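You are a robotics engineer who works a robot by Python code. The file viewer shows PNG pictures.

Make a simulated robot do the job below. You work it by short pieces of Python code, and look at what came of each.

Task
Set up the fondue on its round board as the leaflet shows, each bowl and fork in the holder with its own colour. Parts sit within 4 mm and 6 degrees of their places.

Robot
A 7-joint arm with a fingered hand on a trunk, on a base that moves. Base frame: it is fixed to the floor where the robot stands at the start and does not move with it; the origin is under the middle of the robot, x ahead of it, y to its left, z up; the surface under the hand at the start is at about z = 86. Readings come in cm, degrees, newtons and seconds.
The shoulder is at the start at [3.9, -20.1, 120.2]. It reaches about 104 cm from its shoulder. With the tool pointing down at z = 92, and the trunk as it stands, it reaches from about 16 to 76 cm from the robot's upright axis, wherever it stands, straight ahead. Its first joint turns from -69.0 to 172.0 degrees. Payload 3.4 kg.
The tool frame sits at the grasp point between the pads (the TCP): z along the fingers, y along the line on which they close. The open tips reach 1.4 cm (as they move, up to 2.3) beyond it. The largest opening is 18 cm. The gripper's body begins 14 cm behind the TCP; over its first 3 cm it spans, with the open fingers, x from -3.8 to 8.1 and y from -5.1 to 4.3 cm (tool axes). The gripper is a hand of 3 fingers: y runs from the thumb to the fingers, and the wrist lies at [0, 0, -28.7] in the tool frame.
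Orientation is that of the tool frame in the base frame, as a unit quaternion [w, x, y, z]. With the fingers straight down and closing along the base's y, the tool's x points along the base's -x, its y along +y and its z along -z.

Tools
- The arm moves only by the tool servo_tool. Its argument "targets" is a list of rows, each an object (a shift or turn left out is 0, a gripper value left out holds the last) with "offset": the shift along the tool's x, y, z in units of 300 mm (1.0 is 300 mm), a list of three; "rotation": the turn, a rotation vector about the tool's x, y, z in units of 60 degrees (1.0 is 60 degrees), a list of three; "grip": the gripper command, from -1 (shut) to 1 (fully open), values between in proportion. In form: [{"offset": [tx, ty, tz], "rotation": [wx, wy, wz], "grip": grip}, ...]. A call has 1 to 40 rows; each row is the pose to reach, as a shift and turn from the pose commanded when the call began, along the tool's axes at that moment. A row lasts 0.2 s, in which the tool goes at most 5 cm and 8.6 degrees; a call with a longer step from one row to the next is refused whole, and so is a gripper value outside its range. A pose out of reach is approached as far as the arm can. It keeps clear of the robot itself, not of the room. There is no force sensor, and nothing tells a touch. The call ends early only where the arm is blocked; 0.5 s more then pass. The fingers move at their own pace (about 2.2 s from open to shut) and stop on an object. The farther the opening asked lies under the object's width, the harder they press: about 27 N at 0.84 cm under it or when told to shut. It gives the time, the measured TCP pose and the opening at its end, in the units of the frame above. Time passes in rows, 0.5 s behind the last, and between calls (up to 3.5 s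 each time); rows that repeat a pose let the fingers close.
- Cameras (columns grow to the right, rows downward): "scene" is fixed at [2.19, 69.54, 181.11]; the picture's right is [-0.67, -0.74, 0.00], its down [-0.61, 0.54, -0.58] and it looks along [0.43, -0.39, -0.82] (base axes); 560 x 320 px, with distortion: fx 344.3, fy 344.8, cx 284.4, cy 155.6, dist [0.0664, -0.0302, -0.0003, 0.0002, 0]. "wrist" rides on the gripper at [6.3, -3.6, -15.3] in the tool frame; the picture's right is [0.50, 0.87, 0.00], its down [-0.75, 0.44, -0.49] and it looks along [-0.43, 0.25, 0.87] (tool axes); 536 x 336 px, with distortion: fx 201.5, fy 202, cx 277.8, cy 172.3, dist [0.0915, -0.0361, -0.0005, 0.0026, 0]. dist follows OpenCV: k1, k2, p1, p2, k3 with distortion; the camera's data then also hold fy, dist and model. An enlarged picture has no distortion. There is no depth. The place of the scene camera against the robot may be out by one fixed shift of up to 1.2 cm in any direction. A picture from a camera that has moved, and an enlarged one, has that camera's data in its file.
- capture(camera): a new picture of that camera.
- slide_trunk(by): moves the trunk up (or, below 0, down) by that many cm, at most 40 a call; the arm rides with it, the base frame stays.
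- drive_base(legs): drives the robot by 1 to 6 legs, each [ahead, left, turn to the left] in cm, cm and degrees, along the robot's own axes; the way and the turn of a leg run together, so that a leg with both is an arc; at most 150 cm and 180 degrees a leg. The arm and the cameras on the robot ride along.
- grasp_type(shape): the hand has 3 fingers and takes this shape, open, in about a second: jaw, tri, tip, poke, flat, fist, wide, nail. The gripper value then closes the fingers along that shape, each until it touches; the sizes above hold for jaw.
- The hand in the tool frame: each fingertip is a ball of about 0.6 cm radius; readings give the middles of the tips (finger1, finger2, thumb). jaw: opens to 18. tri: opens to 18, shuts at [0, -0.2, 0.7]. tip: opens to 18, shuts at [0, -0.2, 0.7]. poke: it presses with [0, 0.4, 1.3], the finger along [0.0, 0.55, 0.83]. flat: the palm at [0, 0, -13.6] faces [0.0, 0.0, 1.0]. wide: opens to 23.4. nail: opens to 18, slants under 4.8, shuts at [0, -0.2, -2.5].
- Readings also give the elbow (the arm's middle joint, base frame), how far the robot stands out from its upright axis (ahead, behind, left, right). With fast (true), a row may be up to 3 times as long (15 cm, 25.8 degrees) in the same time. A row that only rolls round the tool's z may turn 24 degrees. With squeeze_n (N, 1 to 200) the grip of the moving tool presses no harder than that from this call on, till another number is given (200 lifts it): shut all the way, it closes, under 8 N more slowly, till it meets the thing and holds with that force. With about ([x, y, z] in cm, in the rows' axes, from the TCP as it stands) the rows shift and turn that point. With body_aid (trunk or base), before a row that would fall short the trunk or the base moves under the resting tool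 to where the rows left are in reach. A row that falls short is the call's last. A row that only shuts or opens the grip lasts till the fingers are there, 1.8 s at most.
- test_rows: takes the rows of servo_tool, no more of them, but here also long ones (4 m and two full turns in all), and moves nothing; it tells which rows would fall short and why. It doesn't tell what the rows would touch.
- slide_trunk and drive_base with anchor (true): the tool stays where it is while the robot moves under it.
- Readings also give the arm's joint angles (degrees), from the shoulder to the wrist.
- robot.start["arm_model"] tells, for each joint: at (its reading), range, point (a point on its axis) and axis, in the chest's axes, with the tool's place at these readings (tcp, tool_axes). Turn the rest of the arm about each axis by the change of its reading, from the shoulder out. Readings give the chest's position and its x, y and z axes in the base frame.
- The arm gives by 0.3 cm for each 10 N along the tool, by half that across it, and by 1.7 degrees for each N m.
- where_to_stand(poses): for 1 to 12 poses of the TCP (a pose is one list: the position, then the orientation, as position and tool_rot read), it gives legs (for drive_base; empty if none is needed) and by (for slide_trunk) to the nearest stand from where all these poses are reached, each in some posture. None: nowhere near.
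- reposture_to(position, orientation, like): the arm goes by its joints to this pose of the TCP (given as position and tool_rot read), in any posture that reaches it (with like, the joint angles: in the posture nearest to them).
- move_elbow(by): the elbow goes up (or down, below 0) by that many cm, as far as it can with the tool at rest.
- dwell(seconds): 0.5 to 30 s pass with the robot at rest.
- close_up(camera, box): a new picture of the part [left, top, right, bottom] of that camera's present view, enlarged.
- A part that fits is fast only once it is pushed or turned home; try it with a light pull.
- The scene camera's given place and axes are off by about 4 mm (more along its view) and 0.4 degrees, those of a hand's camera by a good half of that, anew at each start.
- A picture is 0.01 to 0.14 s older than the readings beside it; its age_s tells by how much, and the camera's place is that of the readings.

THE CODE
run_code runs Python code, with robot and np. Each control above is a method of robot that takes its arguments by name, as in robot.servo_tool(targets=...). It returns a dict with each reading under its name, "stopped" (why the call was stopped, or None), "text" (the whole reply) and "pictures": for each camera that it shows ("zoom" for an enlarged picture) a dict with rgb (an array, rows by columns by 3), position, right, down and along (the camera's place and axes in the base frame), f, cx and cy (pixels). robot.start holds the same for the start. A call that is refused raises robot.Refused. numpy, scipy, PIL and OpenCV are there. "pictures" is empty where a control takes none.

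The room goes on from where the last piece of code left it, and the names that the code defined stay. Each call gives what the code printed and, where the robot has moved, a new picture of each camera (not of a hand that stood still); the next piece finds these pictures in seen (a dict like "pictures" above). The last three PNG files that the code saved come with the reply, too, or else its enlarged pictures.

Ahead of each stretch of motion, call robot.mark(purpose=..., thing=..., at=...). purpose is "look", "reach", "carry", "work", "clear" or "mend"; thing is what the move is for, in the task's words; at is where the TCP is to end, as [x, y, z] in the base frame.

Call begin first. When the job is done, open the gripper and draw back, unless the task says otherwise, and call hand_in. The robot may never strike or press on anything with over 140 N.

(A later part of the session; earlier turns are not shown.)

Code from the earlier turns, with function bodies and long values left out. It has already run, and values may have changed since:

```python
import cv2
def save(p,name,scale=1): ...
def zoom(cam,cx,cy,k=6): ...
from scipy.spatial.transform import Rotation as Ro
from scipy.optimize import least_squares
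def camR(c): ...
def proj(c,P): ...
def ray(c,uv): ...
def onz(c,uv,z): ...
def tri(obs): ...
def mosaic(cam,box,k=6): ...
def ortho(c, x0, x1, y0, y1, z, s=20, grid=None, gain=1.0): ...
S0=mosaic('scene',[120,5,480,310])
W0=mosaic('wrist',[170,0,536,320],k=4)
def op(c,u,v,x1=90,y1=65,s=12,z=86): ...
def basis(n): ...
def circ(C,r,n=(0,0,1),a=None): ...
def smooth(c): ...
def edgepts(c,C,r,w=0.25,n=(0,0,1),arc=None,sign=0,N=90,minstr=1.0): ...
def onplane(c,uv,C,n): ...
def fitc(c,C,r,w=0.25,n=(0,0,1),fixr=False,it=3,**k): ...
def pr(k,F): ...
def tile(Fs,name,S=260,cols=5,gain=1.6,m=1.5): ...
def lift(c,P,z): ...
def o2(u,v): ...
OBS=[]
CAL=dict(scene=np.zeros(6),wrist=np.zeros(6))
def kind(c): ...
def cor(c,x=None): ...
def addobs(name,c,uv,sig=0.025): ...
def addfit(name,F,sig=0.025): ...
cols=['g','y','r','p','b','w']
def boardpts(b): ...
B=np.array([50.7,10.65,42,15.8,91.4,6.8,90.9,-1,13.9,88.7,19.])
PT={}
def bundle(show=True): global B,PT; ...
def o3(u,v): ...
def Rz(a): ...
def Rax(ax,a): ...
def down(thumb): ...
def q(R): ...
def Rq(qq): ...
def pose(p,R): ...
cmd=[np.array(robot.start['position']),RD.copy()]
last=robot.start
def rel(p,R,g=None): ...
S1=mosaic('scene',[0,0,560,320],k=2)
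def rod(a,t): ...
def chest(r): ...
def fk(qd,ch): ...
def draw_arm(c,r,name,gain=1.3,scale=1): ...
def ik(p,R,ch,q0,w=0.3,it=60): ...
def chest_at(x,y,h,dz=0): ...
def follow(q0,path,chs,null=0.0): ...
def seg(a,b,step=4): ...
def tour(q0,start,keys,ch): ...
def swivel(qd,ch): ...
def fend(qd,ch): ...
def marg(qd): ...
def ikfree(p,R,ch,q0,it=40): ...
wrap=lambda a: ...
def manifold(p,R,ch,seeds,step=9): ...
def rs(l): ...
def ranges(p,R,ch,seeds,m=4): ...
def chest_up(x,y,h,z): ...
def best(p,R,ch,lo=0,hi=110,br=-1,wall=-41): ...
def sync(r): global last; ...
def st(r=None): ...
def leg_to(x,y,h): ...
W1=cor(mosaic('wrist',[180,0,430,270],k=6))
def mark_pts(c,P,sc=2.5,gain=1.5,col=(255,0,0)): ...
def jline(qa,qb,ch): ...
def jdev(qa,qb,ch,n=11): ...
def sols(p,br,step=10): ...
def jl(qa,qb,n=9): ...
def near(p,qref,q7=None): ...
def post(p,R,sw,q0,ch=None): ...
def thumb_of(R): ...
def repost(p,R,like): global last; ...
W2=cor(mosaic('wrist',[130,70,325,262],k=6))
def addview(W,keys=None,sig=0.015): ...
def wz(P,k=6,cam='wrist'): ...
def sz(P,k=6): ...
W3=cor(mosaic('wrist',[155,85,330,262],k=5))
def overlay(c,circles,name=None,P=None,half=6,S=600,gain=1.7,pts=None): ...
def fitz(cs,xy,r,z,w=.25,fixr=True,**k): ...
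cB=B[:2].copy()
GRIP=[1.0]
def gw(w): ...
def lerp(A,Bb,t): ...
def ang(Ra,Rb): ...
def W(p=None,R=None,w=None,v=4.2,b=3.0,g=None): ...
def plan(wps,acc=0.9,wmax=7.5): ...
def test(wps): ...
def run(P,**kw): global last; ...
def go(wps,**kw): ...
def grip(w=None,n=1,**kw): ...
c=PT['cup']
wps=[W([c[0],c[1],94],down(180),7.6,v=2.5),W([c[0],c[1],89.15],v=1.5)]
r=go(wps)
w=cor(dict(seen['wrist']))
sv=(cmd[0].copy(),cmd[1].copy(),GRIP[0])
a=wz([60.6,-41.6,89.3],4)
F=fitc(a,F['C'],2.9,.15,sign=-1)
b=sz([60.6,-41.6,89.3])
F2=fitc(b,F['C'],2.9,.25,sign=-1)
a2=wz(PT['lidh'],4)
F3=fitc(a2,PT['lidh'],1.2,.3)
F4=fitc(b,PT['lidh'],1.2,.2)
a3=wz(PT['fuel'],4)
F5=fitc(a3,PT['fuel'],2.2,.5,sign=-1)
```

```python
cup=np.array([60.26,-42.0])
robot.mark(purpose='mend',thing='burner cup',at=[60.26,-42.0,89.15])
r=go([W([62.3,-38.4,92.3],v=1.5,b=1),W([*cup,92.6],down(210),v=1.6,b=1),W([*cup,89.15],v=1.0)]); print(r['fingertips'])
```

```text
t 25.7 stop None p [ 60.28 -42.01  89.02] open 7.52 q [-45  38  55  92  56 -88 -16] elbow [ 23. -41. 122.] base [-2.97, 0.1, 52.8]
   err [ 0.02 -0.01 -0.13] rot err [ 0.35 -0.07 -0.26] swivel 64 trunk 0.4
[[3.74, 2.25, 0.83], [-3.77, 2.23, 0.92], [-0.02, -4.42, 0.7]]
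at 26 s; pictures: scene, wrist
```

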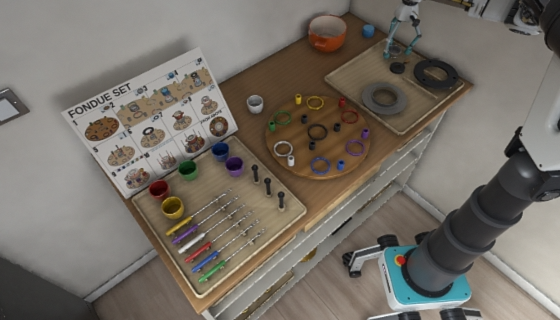

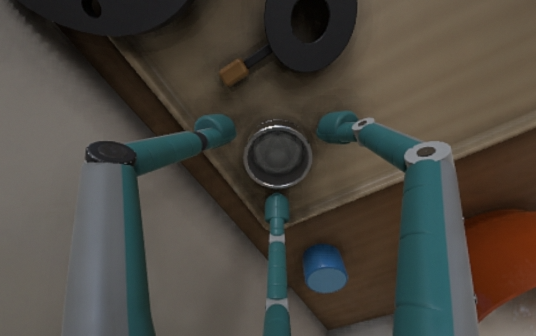

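```python
robot.mark(purpose='reach',thing='burner cup',at=[60.26,-42.0,89.15])
r=grip(squeeze_n=12)
def inhand(F): 
    p=np.array(last['position']); R=Rq(last['tool_rot']); return R.T@(F['C']-p)
a=wz([*cup,89.3],4); F=fitc(a,[*cup,89.29],2.9,.3,sign=-1); pr('cup',F); print(inhand(F)); tile({'cup':F},'a.png',S=500,cols=1,m=1.8)
wps=[W([60.3,-41.5,93.5],v=2,b=2.5),W([56,-15,97.5],down(195),b=8),W([*cB,96],down(180),b=2.5),W([*cB,92.3],v=1.5)]
test(wps)
```

```text
t 27.4 stop None p [ 60.29 -42.02  89.  ] open 5.16 q [-45  38  55  92  56 -88 -16] elbow [ 23. -41. 122.] base [-2.97, 0.1, 52.8]
   err [ 0.03 -0.02 -0.15] rot err [ 0.35 -0.07 -0.26] swivel 64 trunk 0.4
   tips [[2.77, 1.59, 0.68], [-2.78, 1.57, 0.72], [0.01, -3.15, 0.68]]
cup [ 60.39 -42.04  89.29] r 2.89 rms 0.020 n 84
[-0.06  0.07 -0.29]
21 rows: every row is in reach
at 27 s; pictures: scene, wrist, a.png
```

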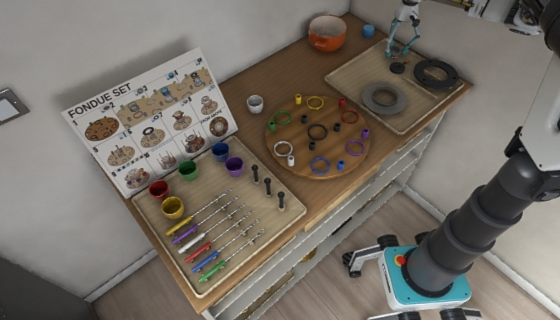

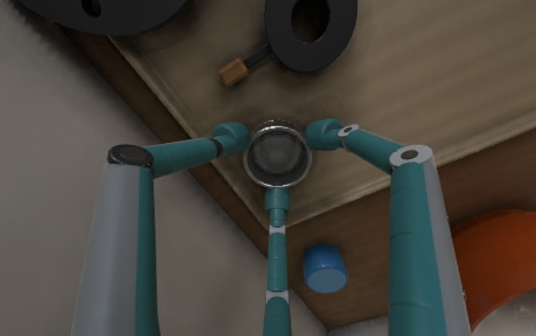

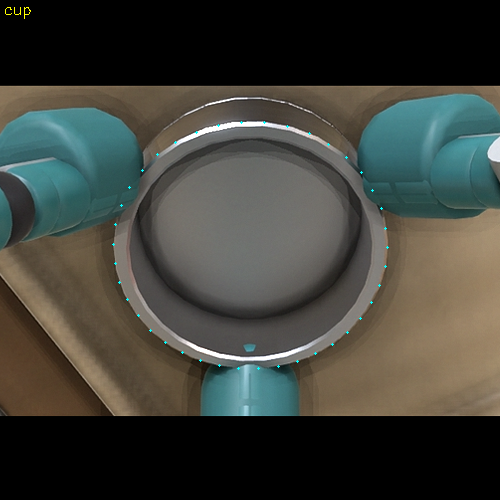

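```python
robot.mark(purpose='carry',thing='burner cup',at=[float(cB[0]),float(cB[1]),90.4])
r=go([W([60.3,-41.5,93.5],v=2,b=2.5),W([56,-15,97.5],down(195),b=8),W([*cB,96.5],down(180),b=2.0),W([*cB,92.0],v=1.2)]); print(r['fingertips'])
```

```text
t 33.0 stop None p [51.05 11.44 92.25] open 5.23 q [  6  50 -22 119  49 -98  89] elbow [ 41. -23. 118.] base [-2.97, 0.1, 52.8]
   err [0.04 0.11 0.25] rot err [0.08 0.08 0.  ] swivel 59 trunk 0.4
[[2.8, 1.69, 0.64], [-2.74, 1.66, 0.64], [-0.11, -3.09, 0.6]]
at 33 s; pictures: scene, wrist
```

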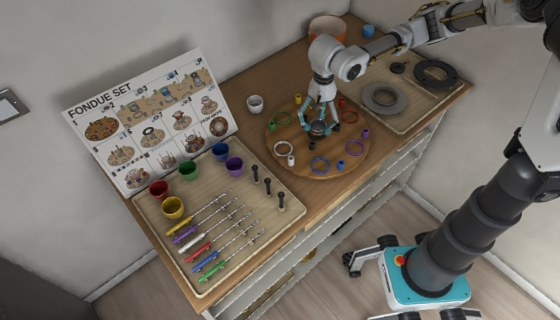

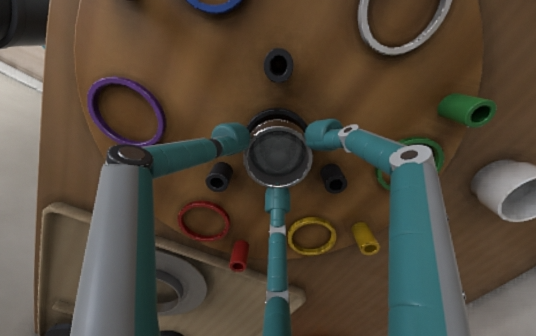

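```python
CAMS=[S0,S1,W0,W1,W2,W3]
def recal(show=False):
    global cB
    bundle(show); [cor(c) for c in CAMS]; cB=B[:2].copy()
def wview(keys,k=5,sig=0.012):
    c=cor(dict(robot.capture(camera='wrist')['pictures']['wrist'])); Fs={}
    for n in keys:
        u=proj(c,PT[n])
        if not(10<u[0]<526 and 10<u[1]<326): continue
        a=cor(zoom('wrist',u[0],u[1],k)); F=fitc(a,PT[n],0.63,0.2,sign=1)
        if F['n']>75 and abs(F['r']-.63)<.05 and F['rms']<.03: Fs[n]=F; addfit(n,F,sig); print('  ',n,(F['C']-PT[n])[:2],round(F['r'],3))
    return Fs
def fit3(views,C,r,n=(0,0,1),w=.25,fixr=True,tilt=True,it=3):
    # views: list of (cam, kwargs)
    C=np.array(C,float); n=np.array(n,float)/np.linalg.norm(n)
    for i in range(it):
        U=[(c,edgepts(c,C,r,w if i==0 else max(w/2**i,.08),n,**k)) for c,k in views]; e1,e2,_=basis(n)
        def un(p): nn=n+(p[3]*e1+p[4]*e2)*tilt; return C+p[:3],nn/np.linalg.norm(nn),r+(0 if fixr else p[5])
        def f(p):
            c_,nn,rr=un(p); return np.r_[np.concatenate([np.linalg.norm(onplane(c,uv,c_,nn)-c_,axis=1)-rr for c,uv in U if len(uv)]),p*1e-2]
        s=least_squares(f,np.zeros(6),loss='cauchy',f_scale=.03); C,n,r=un(s.x)
    return dict(C=C,r=r,nn=n,rms=float(np.median(np.abs(s.fun))),n=[len(u) for c,u in U],c=views[0][0])
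def pr3(k,F): print(k,F['C'],'r %.2f'%F['r'],'tilt deg',np.degrees(F['nn'][:2]),'med %.3f'%F['rms'],F['n'])
Fs=wview(['L0','L1','L2','gS','yS','rS']); recal()
P=np.array(last['position'])+[0,0,.29]; a=wz(P,3.5); b=sz(P)
F=fit3([(a,dict(sign=-1)),(b,dict(sign=-1))],P,2.9); pr3('cup',F); print(inhand(F))
Fw=fitc(a,P,2.9,.25,sign=-1); pr('wrist only',Fw)
save(np.hstack([overlay(c,[(F['C'],2.9,F['nn']),([*cB,88.9],2.95)],half=5,S=650,gain=1.8) for c in(a,b)]),'a.png')
z=sz([50,8,112],2.5); draw_arm(z,last,'b.png',1.2,2.2)
```

```text
L0 [-0.01 -0.  ] 0.623
   L1 [-0.01  0.  ] 0.618
   L2 [-0.03 -0.01] 0.623
   gS [0.01 0.02] 0.645
   yS [ 0.03 -0.02] 0.64
   rS [-0.01 -0.07] 0.637
scene [-0.24  0.23  0.58  0.06  0.21 -0.15] wrist [ 0.1  -0.07 -0.12 -0.03  0.06 -0.25] 
B [51.   11.33 41.92 15.78 91.32  6.8  90.73 -1.12 13.9  88.7  19.  ] 
sdB [ 0.02  0.02  0.05  0.01  0.18  0.01  0.18  0.07 30.   30.   30.  ] rms 0.014 worst [('L0', 'wrist', np.float64(0.06)), ('bS', 'wrist', np.float64(0.03)), ('L1', 'wrist', np.float64(0.03)), ('yS', 'wrist', np.float64(0.02))]
cup [51.08 11.37 92.35] r 2.90 tilt deg [1.17 0.08] med 0.017 [84, 82]
[-0.07  0.03 -0.1 ]
wrist only [51.01 11.44 92.54] r 2.86 rms 0.019 n 82
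at 33 s; pictures: a.png, b.png
```

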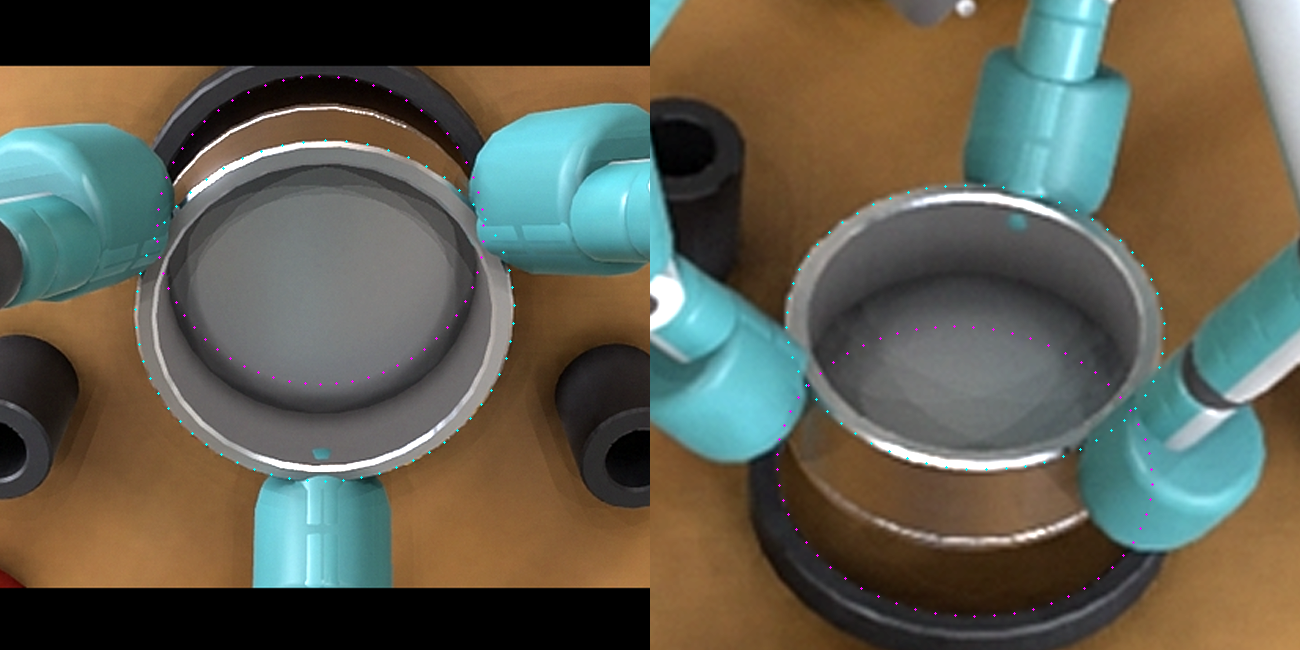

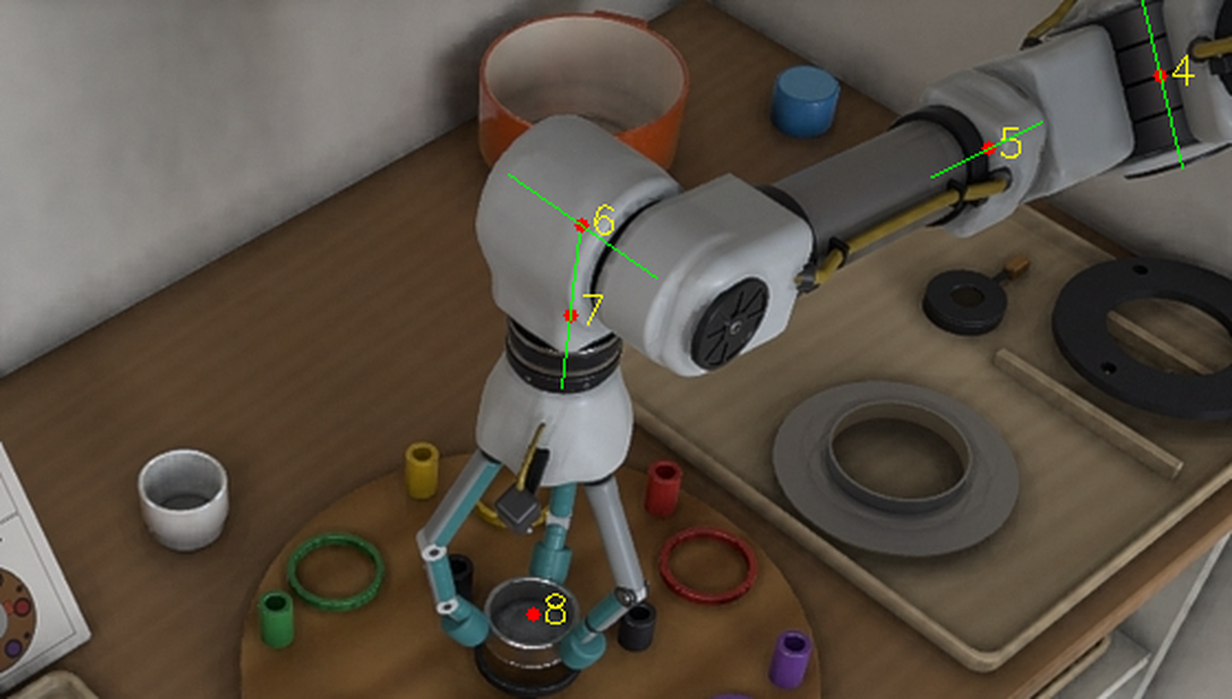

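```python
r=go([W(cmd[0]+[-.04,-.05,-1.8],v=0.5)])
P=np.array(last['position'])+[0,0,.15]; a=wz(P,3.5); b=sz(P)
F=fit3([(a,dict(sign=-1)),(b,dict(sign=-1))],P,2.9); pr3('cup',F); print(inhand(F))
save(np.hstack([overlay(c,[(F['C'],2.9,F['nn']),([*cB,88.9],2.95)],half=5,S=650,gain=1.8) for c in(a,b)]),'a.png')
```

```text
t 34.3 stop None p [50.88 11.32 90.22] open 5.23 q [  5  50 -23 117  47 -96  88] elbow [ 40. -24. 118.] base [-2.97, 0.1, 52.8]
   err [-0.09  0.04  0.02] rot err [-0.08  0.08  0.  ] swivel 59 trunk 0.4
cup [51.14 11.14 90.1 ] r 2.90 tilt deg [ 2.53 -0.95] med 0.027 [87, 82]
[-0.18  0.26  0.12]
at 34 s; pictures: scene, wrist, a.png
```

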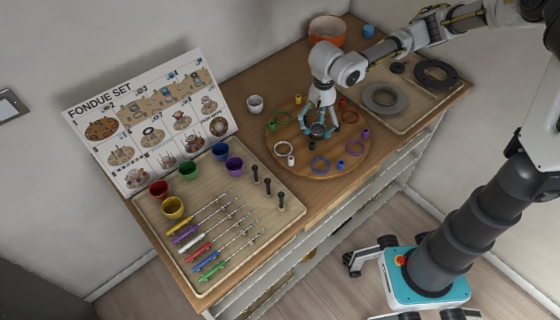

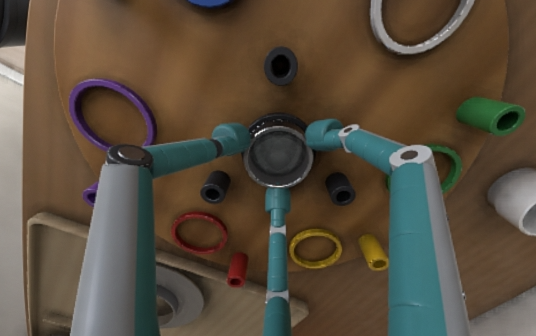

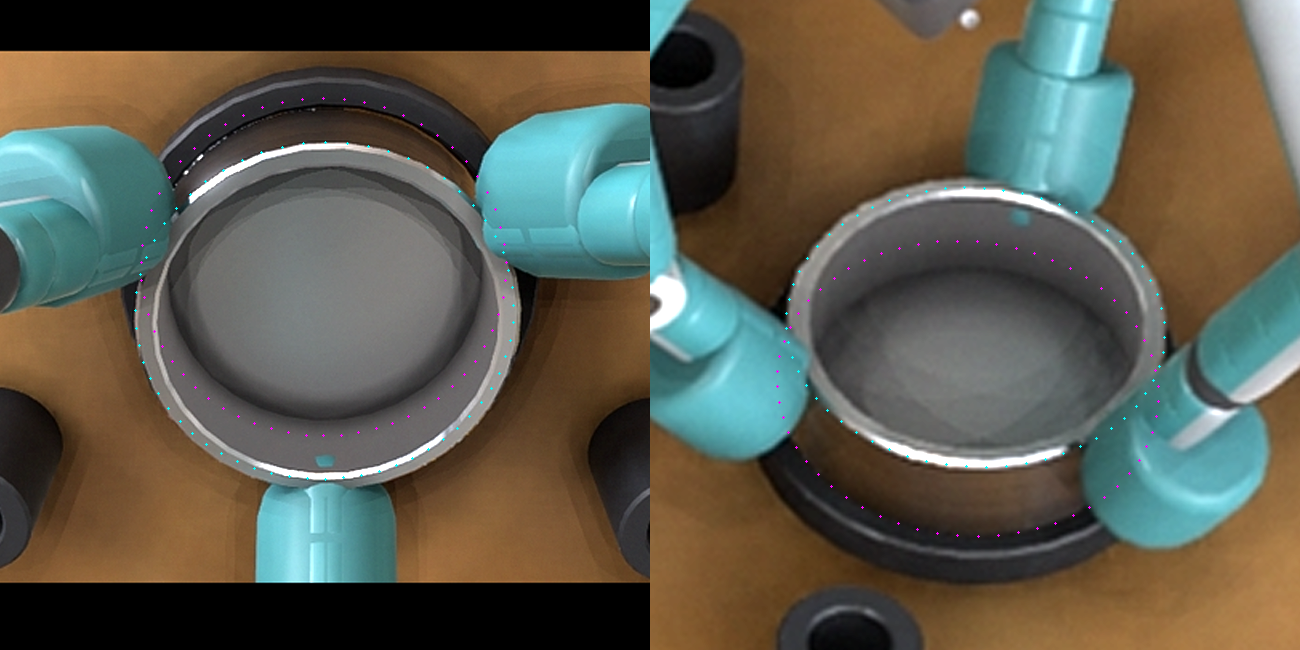

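```python
def boardcheck(k=3.5):
    s=sz([*cB,90],k); out={}
    for n in [c+'S' for c in cols]+['L0','L1','L2']:
        F=fitc(s,PT[n],0.63,0.3,sign=1)
        if F['n']>70 and abs(F['r']-.63)<.06: out[n]=(F['C']-PT[n])[:2]
    print('board shift (scene):',{k:np.round(v,2).tolist() for k,v in out.items()}); return s
s=boardcheck()
for n in ['L0','L1','L2','gS','yS','rS']:
    a=wz(PT[n],5); F=fitc(a,PT[n],.63,.3,sign=1); print(n,(F['C']-PT[n])[:2],round(F['r'],3),F['n'])
save(s,'a.png',2.2)
```

```text
board shift (scene): {'gS': [0.01, 0.0], 'yS': [0.02, -0.01], 'rS': [0.04, -0.04], 'pS': [0.04, -0.03], 'bS': [0.02, -0.01], 'wS': [0.04, 0.01], 'L1': [0.01, -0.0]}
L0 [ 0.17 -0.06] 0.623 90
L1 [ 0.15 -0.05] 0.614 87
L2 [ 0.15 -0.08] 0.623 88
gS [ 0.22 -0.01] 0.648 90
yS [ 0.25 -0.09] 0.641 90
rS [ 0.18 -0.09] 0.634 90
at 34 s; pictures: a.png
```

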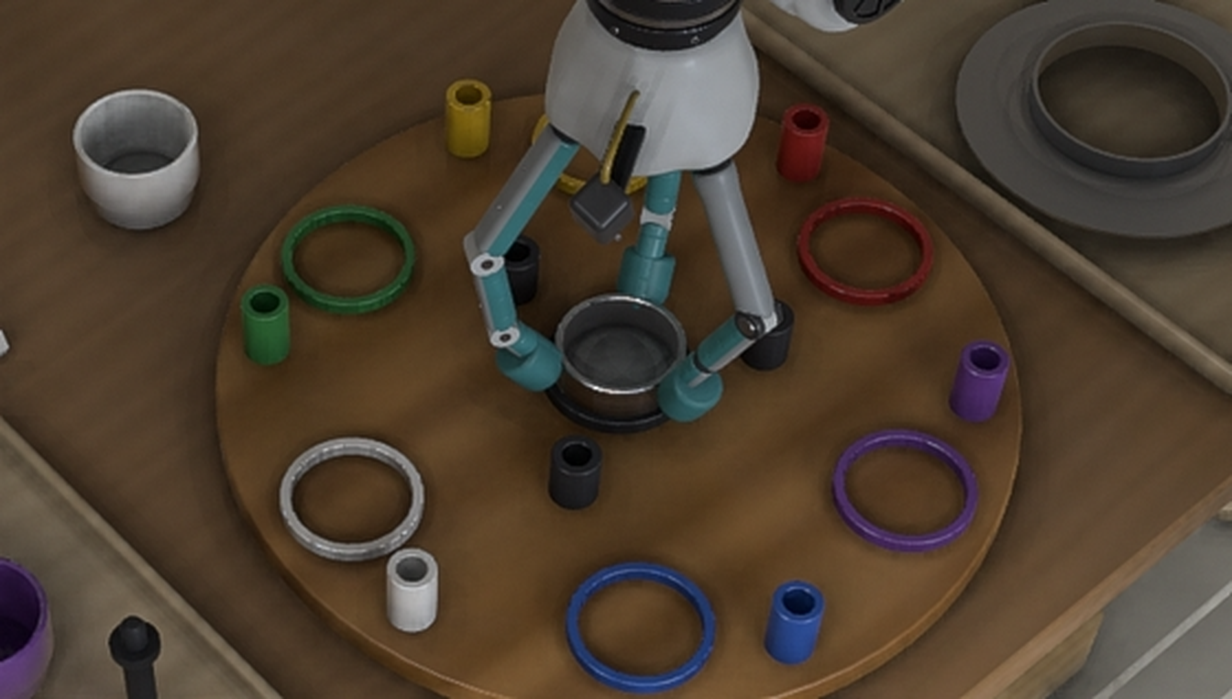

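```python
fu=PT['fuel'].copy()
robot.mark(purpose='clear',thing='burner cup',at=[51,11.3,97])
r=grip(7.2)
wps=[W(cmd[0]+[0,0,7],v=2.5,b=4),W([66,-18,104],down(195),b=10),W([fu[0],fu[1]+.6,105],down(210),6.6,v=3.2)]
t=test(wps)
if 'every row' in t:
    robot.mark(purpose='reach',thing='fuel tin',at=[float(fu[0]),float(fu[1]),89.7])
    r=go(wps)
s=sz([*cB,90]); print('cup top z',fitz([s],cB,2.9,90.5,sign=-1,w=.3)); F=fitc(s,[*cB,90.6],2.9,.3,sign=-1); pr('cup',F)
save(overlay(s,[([*cB,90.65],2.9),([*cB,88.9],3.4)],half=5,S=650,gain=2),'a.png')
```

```text
t 35.6 stop None p [50.89 11.32 90.23] open 7.05 q [  5  50 -23 117  47 -96  88] elbow [ 40. -24. 118.] base [-2.97, 0.1, 52.8]
   err [-0.08  0.04  0.03] rot err [0.08 0.08 0.  ] swivel 59 trunk 0.4
   tips [[3.62, 2.14, 0.82], [-3.61, 2.13, 0.68], [0.01, -4.21, 0.8]]
23 rows: every row is in reach
t 40.7 stop None p [ 76.65 -44.59 105.13] open 6.59 q [-44  68  58  61  70 -93 -24] elbow [ 40. -38. 134.] base [-2.97, 0.1, 52.8]
   err [ 0.27 -0.22  0.13] rot err [ 0.  0. -0.] swivel 67 trunk 0.4
cup top z (np.float64(90.31), 2.9, 0.035, 90)
cup [50.81 11.49 90.6 ] r 2.88 rms 0.019 n 78
at 41 s; pictures: scene, wrist, a.png
```

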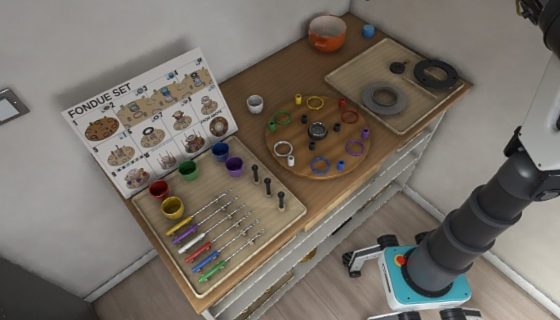

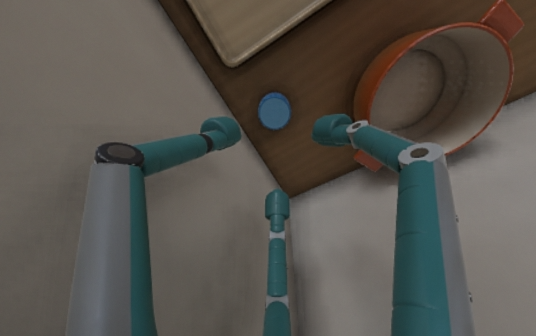

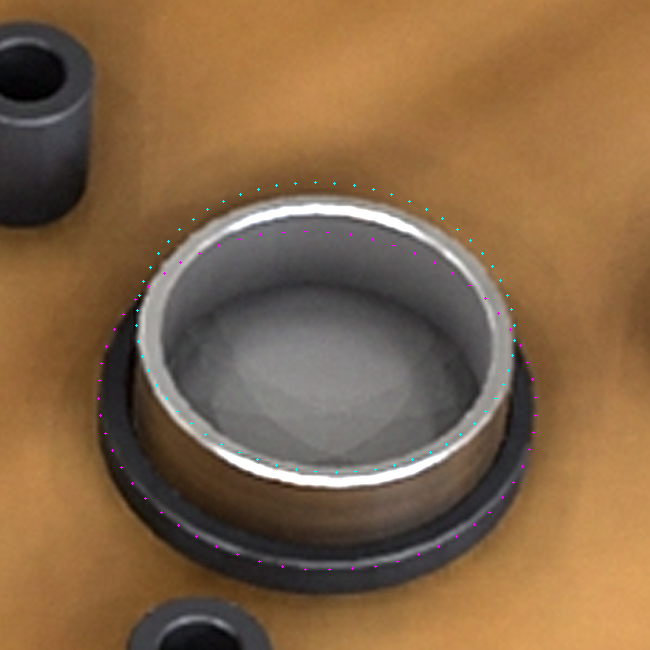

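```python
import inspect
VS=np.array([.08,.08,.08,.08,.08,.08])
def bundle(show=True):
    global B,PT
    bn=boardpts(B); names=sorted({o[0] for o in OBS if o[0] not in bn and sum(p[0]==o[0] for p in OBS)>1})
    obs=[o for o in OBS if o[0] in bn or o[0] in names]
    views=sorted({tuple(o[1]) for o in obs if o[3]=='wrist'})
    def rays(o,xs,xw,xv):
        x=xs if o[3]=='scene' else xw+xv[views.index(tuple(o[1]))]
        R=Ro.from_rotvec(np.radians(x[3:])).as_matrix()@o[2]; return o[1]+x[:3]@o[2],R
    P0=[]
    for n in names:
        A=np.zeros((3,3));b=np.zeros(3)
        for o in obs:
            if o[0]==n:
                p,R=rays(o,CAL['scene'],CAL['wrist'],np.zeros((len(views),6))); d=o[4]@R; M=np.eye(3)-np.outer(d,d);A+=M;b+=M@p
        P0.append(np.linalg.solve(A+1e-9*np.eye(3),b))
    nv=len(views); B0=B.copy()
    def un(v): return v[:6],v[6:12],v[12:23],v[23:23+6*nv].reshape(-1,6),v[23+6*nv:].reshape(-1,3)
    def f(v,raw=False):
        xs,xw,b,xv,P=un(v); pts=boardpts(b); pts.update(zip(names,P)); r=[]; cache={}
        for o in obs:
            key=tuple(o[1])
            if key not in cache: cache[key]=rays(o,xs,xw,xv)
            p,R=cache[key]; q=R@(pts[o[0]]-p); d=o[4]; e=q-d*(q@d)
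            r.append(e if raw else e/o[5])
        if raw: return r
        r=np.array(r).ravel(); r=r/np.sqrt(np.sqrt(1+(r/3)**2))
        return np.concatenate([r,xs/[.65,.65,.75,.25,.25,.25],xw/[.15,.15,.2,.18,.18,.18],(xv/VS).ravel(),(b-B0)/30])
    s=least_squares(f,np.concatenate([CAL['scene'],CAL['wrist'],B,np.zeros(6*nv),np.ravel(P0)]),x_scale='jac')
    xs,xw,b,xv,P=un(s.x); CAL['scene']=xs;CAL['wrist']=xw;B=b.copy(); PT=boardpts(B); PT.update(zip(names,P))
    e=np.linalg.norm(f(s.x,True),axis=1)
    print('scene',xs,'wrist',xw,'\nB',B[:8],'rms %.3f'%np.sqrt(np.mean(e**2)))
    if show:
        print('; '.join('%s %s'%(n,p) for n,p in zip(names,P)))
    return xv
a=wz(fu); F=fitc(a,fu,2.2,.3,sign=-1); pr('fuel',F); addfit('fuel',F,.02)
W4=cor(mosaic('wrist',[220,0,536,200],k=3.5)); CAMS.append(W4)
P=np.array([85.4,-26.5,95.]); 
Fp=fit3([(W4,dict(sign=0)),(S0,{}),(W0,{})],P,7.45,w=.8,fixr=False,tilt=False); pr3('pot',Fp)
recal(True)
save(np.hstack([overlay(c,[(Fp['C'],Fp['r'])],half=11,S=450,gain=1.6) for c in(W4,S0,W0)]),'a.png')
save(ortho(W4,66,98,-56,-14,86.4,s=22,grid=5,gain=1.6),'b.png')
```

```text
fuel [ 76.51 -44.98  89.84] r 2.19 rms 0.004 n 90
pot [ 84.46 -27.09  94.74] r 7.55 tilt deg [0. 0.] med 0.039 [82, 90, 84]
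scene [-0.13  0.26  0.51  0.07  0.25 -0.09] wrist [ 0.08 -0.07 -0.12 -0.04  0.01 -0.18] 
B [50.98 11.33 41.99 15.8  91.29  6.8  90.7  -1.04] rms 0.013
collar [ 46.08 -18.45  89.74]; cup [ 62.27 -38.27  89.28]; fuel [ 76.47 -44.97  89.8 ]; h1 [ 46.36 -46.49  89.03]; h2 [ 41.64 -35.71  89.43]; lidh [ 53.31 -35.58  88.41]
at 41 s; pictures: a.png, b.png
```

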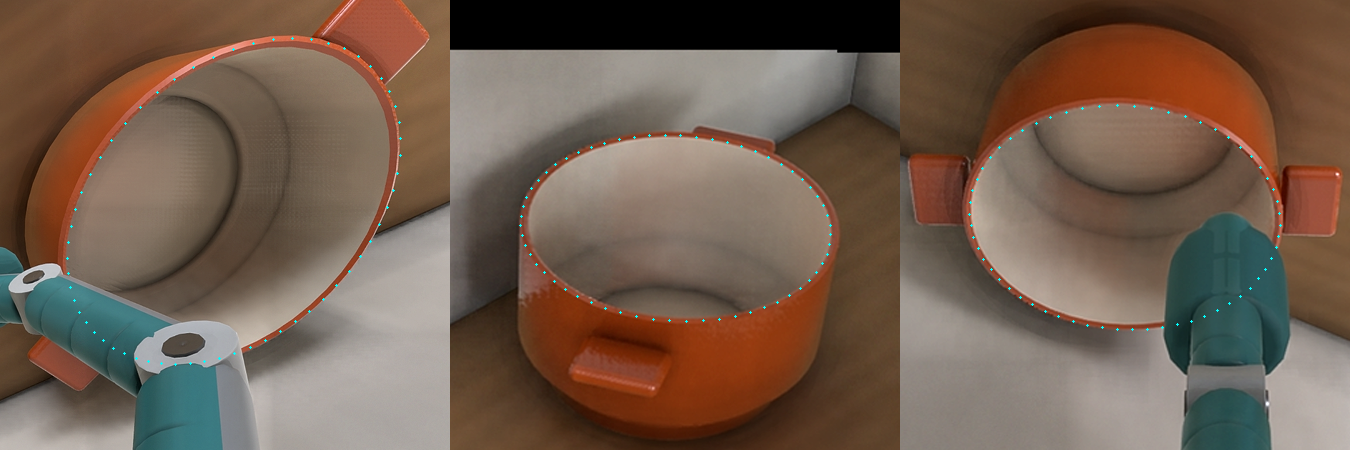

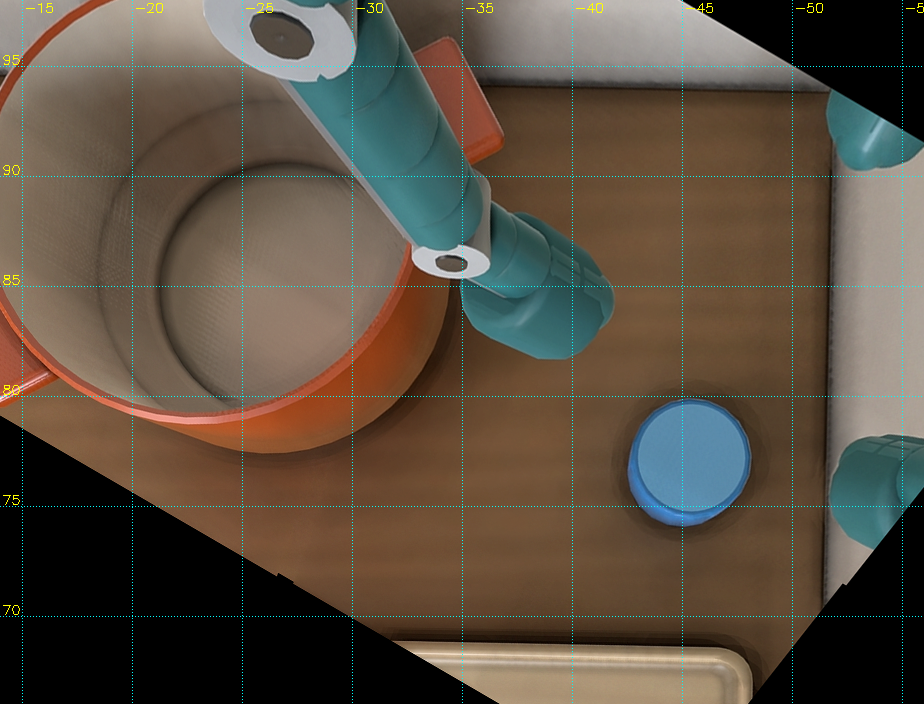

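```python
fu=PT['fuel'].copy()
def trunk(by,**kw):
    global last
    r=robot.slide_trunk(by=by,**kw); last=r
    exp=cmd[0]+([0,0,0] if kw.get('anchor') else [0,0,by]); print('   expected',exp); sync(r); st(r); return r
robot.mark(purpose='reach',thing='fuel tin',at=[float(fu[0]),float(fu[1]),89.8])
r=trunk(-10); print(r['tool_rot'],r['chest position'])
a=wz(fu); F=fitc(a,fu,2.2,.4,sign=-1); pr('fuel',F)
test([W([fu[0],fu[1],92.5],down(210),v=1.2,b=1),W([fu[0],fu[1],89.8],v=.9)])
```

```text
expected [ 76.38 -44.37  95.  ]
t 42.6 stop None p [ 76.45 -44.54  95.05] open 6.6 q [ -17   63   57   59   47 -103  -32] elbow [ 41. -34. 118.] base [-2.97, 0.1, 52.8]
[0.001, 0.5, 0.866, 0.001] [-2.07, -0.56, 133.22]
fuel [ 76.53 -45.02  89.8 ] r 2.30 rms 0.030 n 68
6 rows: every row is in reach
at 43 s; pictures: scene, wrist, 214_zoom.png
```

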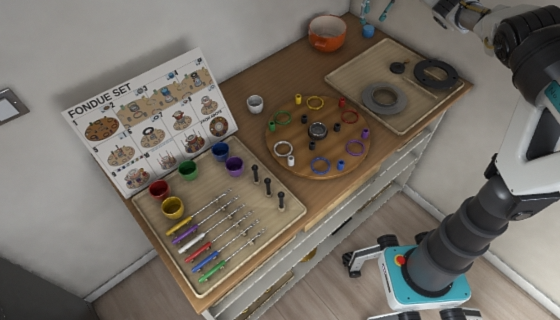

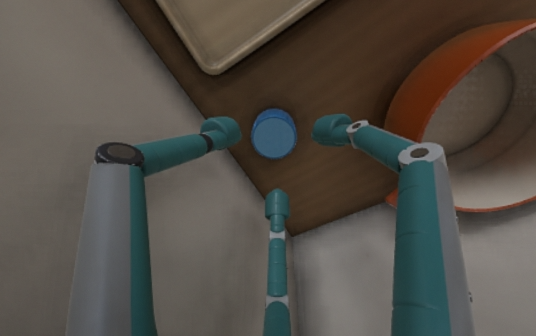

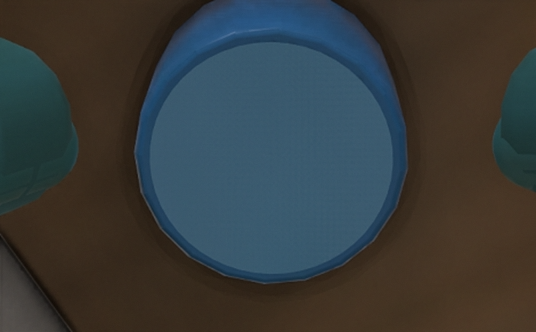

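```python
cmd[0]=(cmd[0]+[76.38,-44.37,95.])/2; cmd[1]=down(210)
r=go([W([fu[0],fu[1],92.5],down(210),v=1.2,b=1),W([fu[0],fu[1],89.8],v=.9)])
a=wz(fu,4.5); F=fitc(a,fu,2.2,.18,sign=-1); pr('fuel',F); print(inhand(F))
if F['n']>60 and np.linalg.norm(inhand(F)[:2])<.4:
    r=grip(squeeze_n=8)
```

```text
t 45.1 stop None p [ 76.36 -44.87  89.8 ] open 6.6 q [-15  61  52  54  47 -97 -33] elbow [ 41. -34. 117.] base [-2.97, 0.1, 52.8]
   err [-0.11  0.1   0.  ] rot err [ 0.04 -0.16 -0.  ] swivel 38 trunk 10.4
fuel [ 76.44 -44.9   89.8 ] r 2.19 rms 0.003 n 90
[-0.06  0.05 -0.  ]
t 46.5 stop None p [ 76.37 -44.85  89.78] open 4.53 q [-15  61  52  54  47 -97 -33] elbow [ 41. -34. 117.] base [-2.97, 0.1, 52.8]
   err [-0.1   0.12 -0.02] rot err [ 0.04 -0.16 -0.  ] swivel 38 trunk 10.4
   tips [[2.5, 1.44, 0.66], [-2.59, 1.47, 0.65], [0.06, -2.78, 0.68]]
at 47 s; pictures: scene, wrist, 219_zoom.png
```

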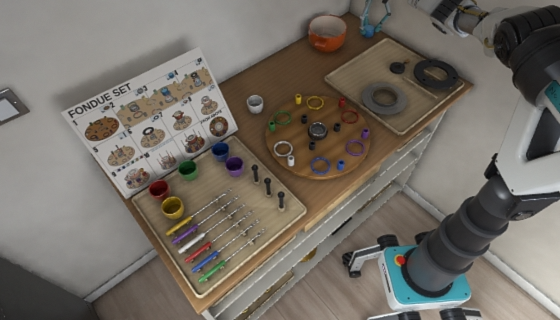

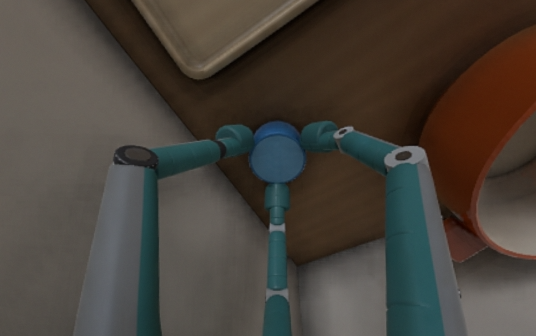

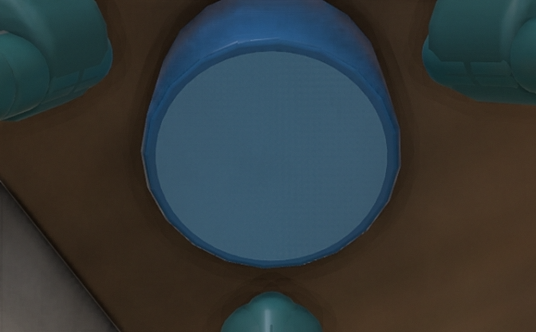

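```python
robot.mark(purpose='carry',thing='fuel tin',at=[float(cB[0]),float(cB[1]),91.8])
e=cmd[0]+[0,0,10]; r=trunk(10); cmd[0]=(cmd[0]+e)/2; cmd[1]=down(210)
wps=[W([*cB,99],down(180),b=3),W([*cB,94.4],v=1.3)]
if 'every row' in test(wps): r=go(wps); print(r['fingertips'])
```

```text
expected [ 76.47 -44.97  99.8 ]
t 48.3 stop None p [ 76.42 -44.98  99.66] open 4.54 q [ -6  59  54  52  37 -99 -37] elbow [ 42. -31. 125.] base [-2.97, 0.1, 52.8]
21 rows: every row is in reach
t 53.5 stop None p [50.83 11.29 94.2 ] open 4.48 q [  9  56 -26 122  54 -96  93] elbow [ 43. -24. 121.] base [-2.97, 0.1, 52.8]
   err [-0.15 -0.04 -0.2 ] rot err [ 0.08 -0.08  0.16] swivel 65 trunk 0.4
[[2.5, 1.42, 0.71], [-2.59, 1.47, 0.65], [-0.01, -2.75, 0.7]]
at 54 s; pictures: scene, wrist
```

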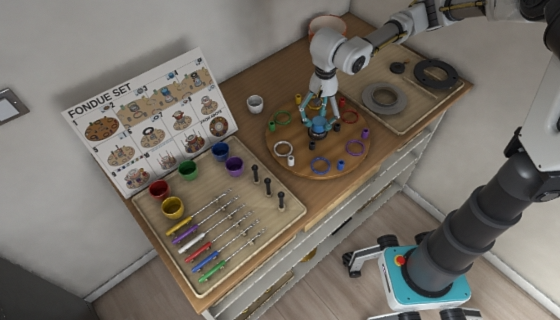

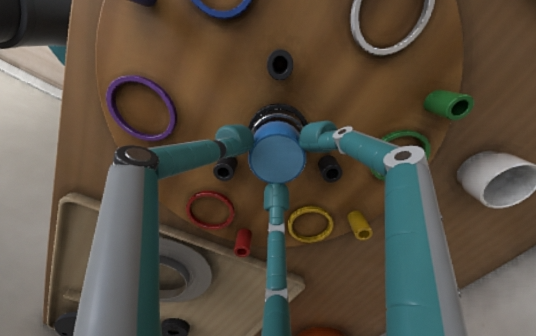

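```python
XV=np.zeros(6)
def wloc(keys=None,k=5,extra=None):
    global XV
    XV=np.zeros(6); c=cor(dict(robot.capture(camera='wrist')['pictures']['wrist'])); ob=[]
    for n in keys or [c_+'S' for c_ in cols]+['L0','L1','L2']:
        u=proj(c,PT[n])
        if not(8<u[0]<528 and 8<u[1]<328): continue
        a=cor(zoom('wrist',u[0],u[1],k)); F=fitc(a,PT[n],0.63,0.3,sign=1)
        if F['n']>72 and abs(F['r']-.63)<.05 and F['rms']<.03 and np.linalg.norm(F['C']-PT[n])<.5: ob.append((n,ray(a,proj(a,F['C']))@camR(a).T))
    def f(x):
        cor(c,CAL['wrist']+x); R=camR(c); r=[]
        for n,d in ob: qq=R@(PT[n]-c['position']); r.append((qq-d*(qq@d))/.02)
        return np.r_[np.ravel(r),x/[.12,.12,.12,.1,.1,.1]]
    s=least_squares(f,np.zeros(6),loss='soft_l1'); XV=s.x
    print('wloc',[n for n,d in ob],'shift(base)',XV[:3]@c['R0'],'turn',XV[3:],'res %.3f'%(np.abs(s.fun[:-6]).max()*.02 if ob else 0))
def wzl(P,k=4): return cor(wz(P,k),CAL['wrist']+XV)
def show2(cs,circles,name='a.png',**k): save(np.hstack([overlay(c,circles,**k) for c in cs]),name)
wloc()
P=np.array(last['position']); a=wzl(P,4); b=sz(P-[0,0,2])
F=fit3([(a,dict(sign=-1)),(b,dict(sign=-1))],P,2.19,w=.2); pr3('tin',F); print(inhand(F))
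Fc=fitc(b,[*cB,90.3],2.9,.2,sign=-1,fixr=True,arc='near'); pr('cup',Fc)
show2((a,b),[(F['C'],2.19,F['nn']),(F['C']-3.4*F['nn'],2.4,F['nn']),([*cB,90.3],2.9),([*cB,90.3],2.58)],P=P-[0,0,2],half=5,S=650,gain=1.8)
```

```text
wloc ['gS', 'yS', 'rS', 'L0', 'L1', 'L2'] shift(base) [-0.02 -0.08  0.05] turn [-0.    0.02 -0.  ] res 0.010
tin [50.91 11.22 94.38] r 2.19 tilt deg [0.4  0.52] med 0.014 [90, 90]
[-0.07  0.08 -0.18]
cup [50.94 11.31 90.3 ] r 2.90 rms 0.018 n 44
at 54 s; pictures: a.png
```

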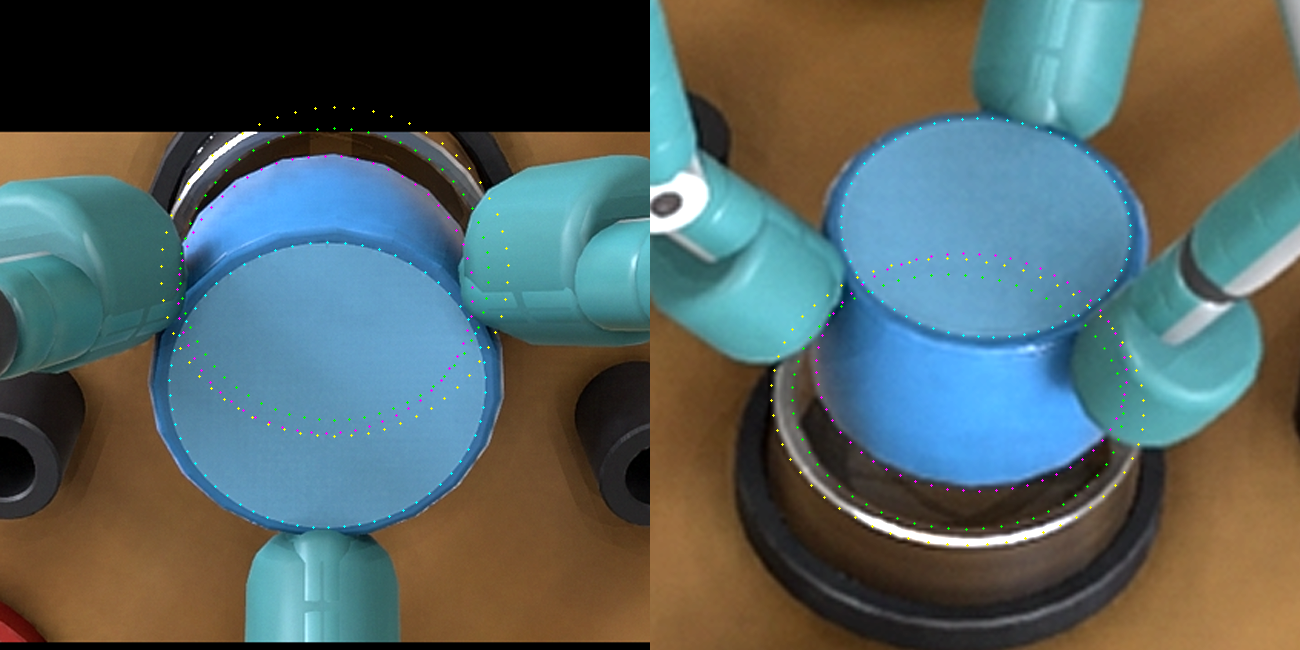

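```python
p0=cmd[0].copy()
r=go([W(p0+[.07,.12,-.4],v=.5,b=.2),W(p0+[.07,.12,-2.45],v=.6)])
wloc(); P=np.array(last['position']); a=wzl(P,4); b=sz(P-[0,0,2])
F=fit3([(a,dict(sign=-1)),(b,dict(sign=-1))],P+[0,0,.1],2.19,w=.2); pr3('tin',F); print(inhand(F))
show2((a,b),[(F['C'],2.19,F['nn']),([*cB,90.3],2.9)],P=P-[0,0,1],half=5,S=650,gain=1.8)
```

```text
t 54.9 stop None p [50.99 11.55 91.99] open 4.54 q [  8  54 -27 119  52 -94  92] elbow [ 42. -24. 120.] base [-2.97, 0.1, 52.8]
   err [-0.06  0.1   0.04] rot err [-0.16  0.16  0.  ] swivel 64 trunk 0.4
wloc ['gS', 'yS', 'rS', 'L0', 'L1', 'L2'] shift(base) [-0.07 -0.03  0.01] turn [ 0.02  0.1  -0.05] res 0.006
tin [51.01 11.36 92.21] r 2.19 tilt deg [ 0.09 -0.01] med 0.009 [90, 90]
[-0.19  0.02 -0.22]
at 55 s; pictures: scene, wrist, a.png
```

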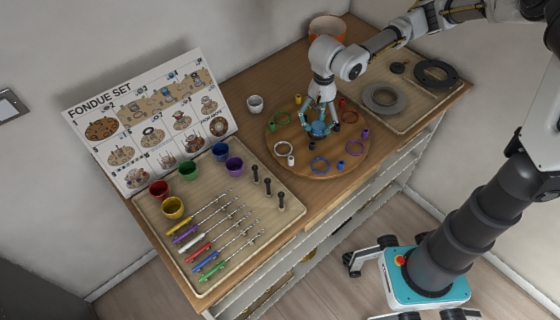

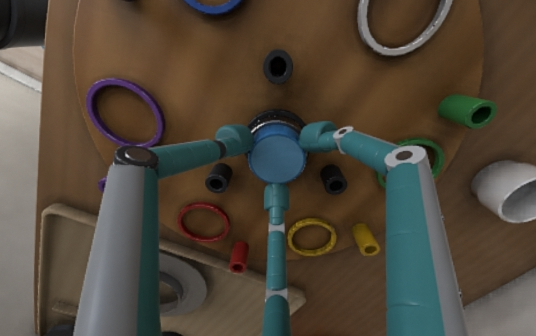

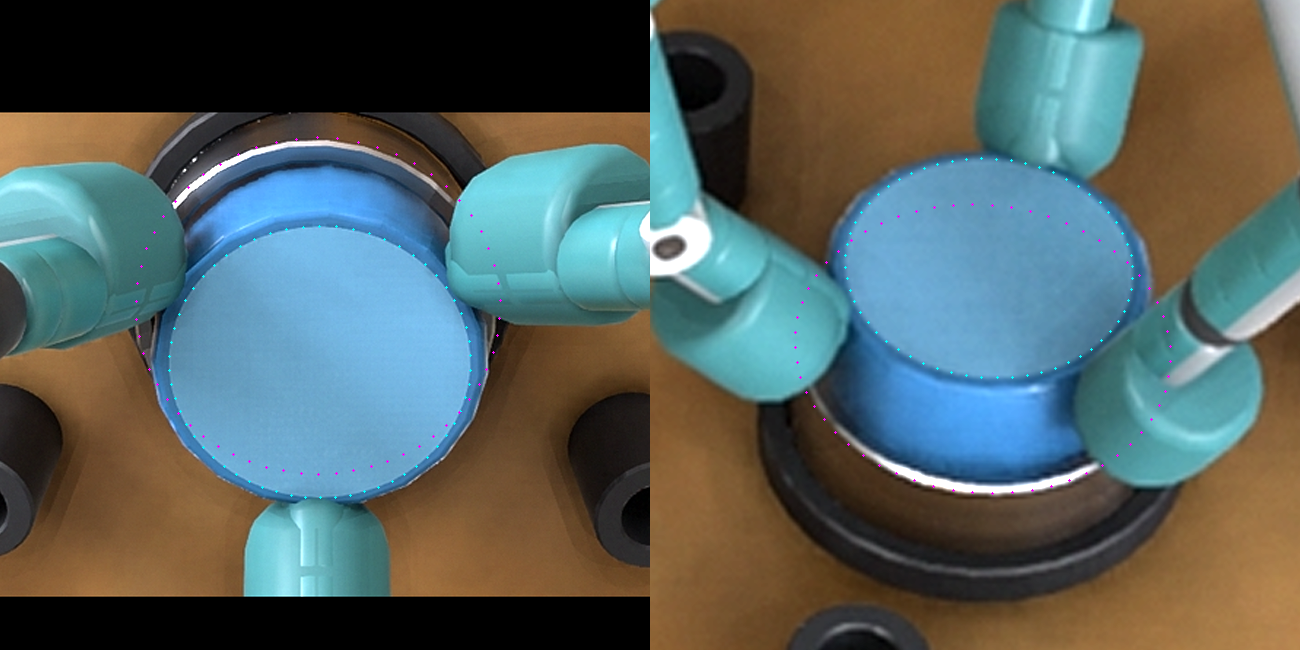

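```python
def leaf(cx,cy,half=22,S=900,n=3):
    zs=[zoom('scene',cx,cy,6) for i in range(n)]; z=zs[0]; im=np.mean([a['rgb'].astype(float) for a in zs],0)
    c0=robot.start['pictures']['scene']; d=ray(c0,np.array([cx,cy],float)); ce=proj(z,z['position']+100*d); s=S/(2*half*6)
    A=np.array([[s,0,S/2-s*ce[0]],[0,s,S/2-s*ce[1]]]); return np.clip(cv2.warpAffine(im,A,(S,S),flags=cv2.INTER_CUBIC)*1.6,0,255).astype(np.uint8)
save(leaf(197,80,16),'a.png'); save(leaf(121,157,20),'b.png'); save(leaf(218,127,14),'c.png')
```

```text
at 55 s; pictures: a.png, b.png, c.png
```

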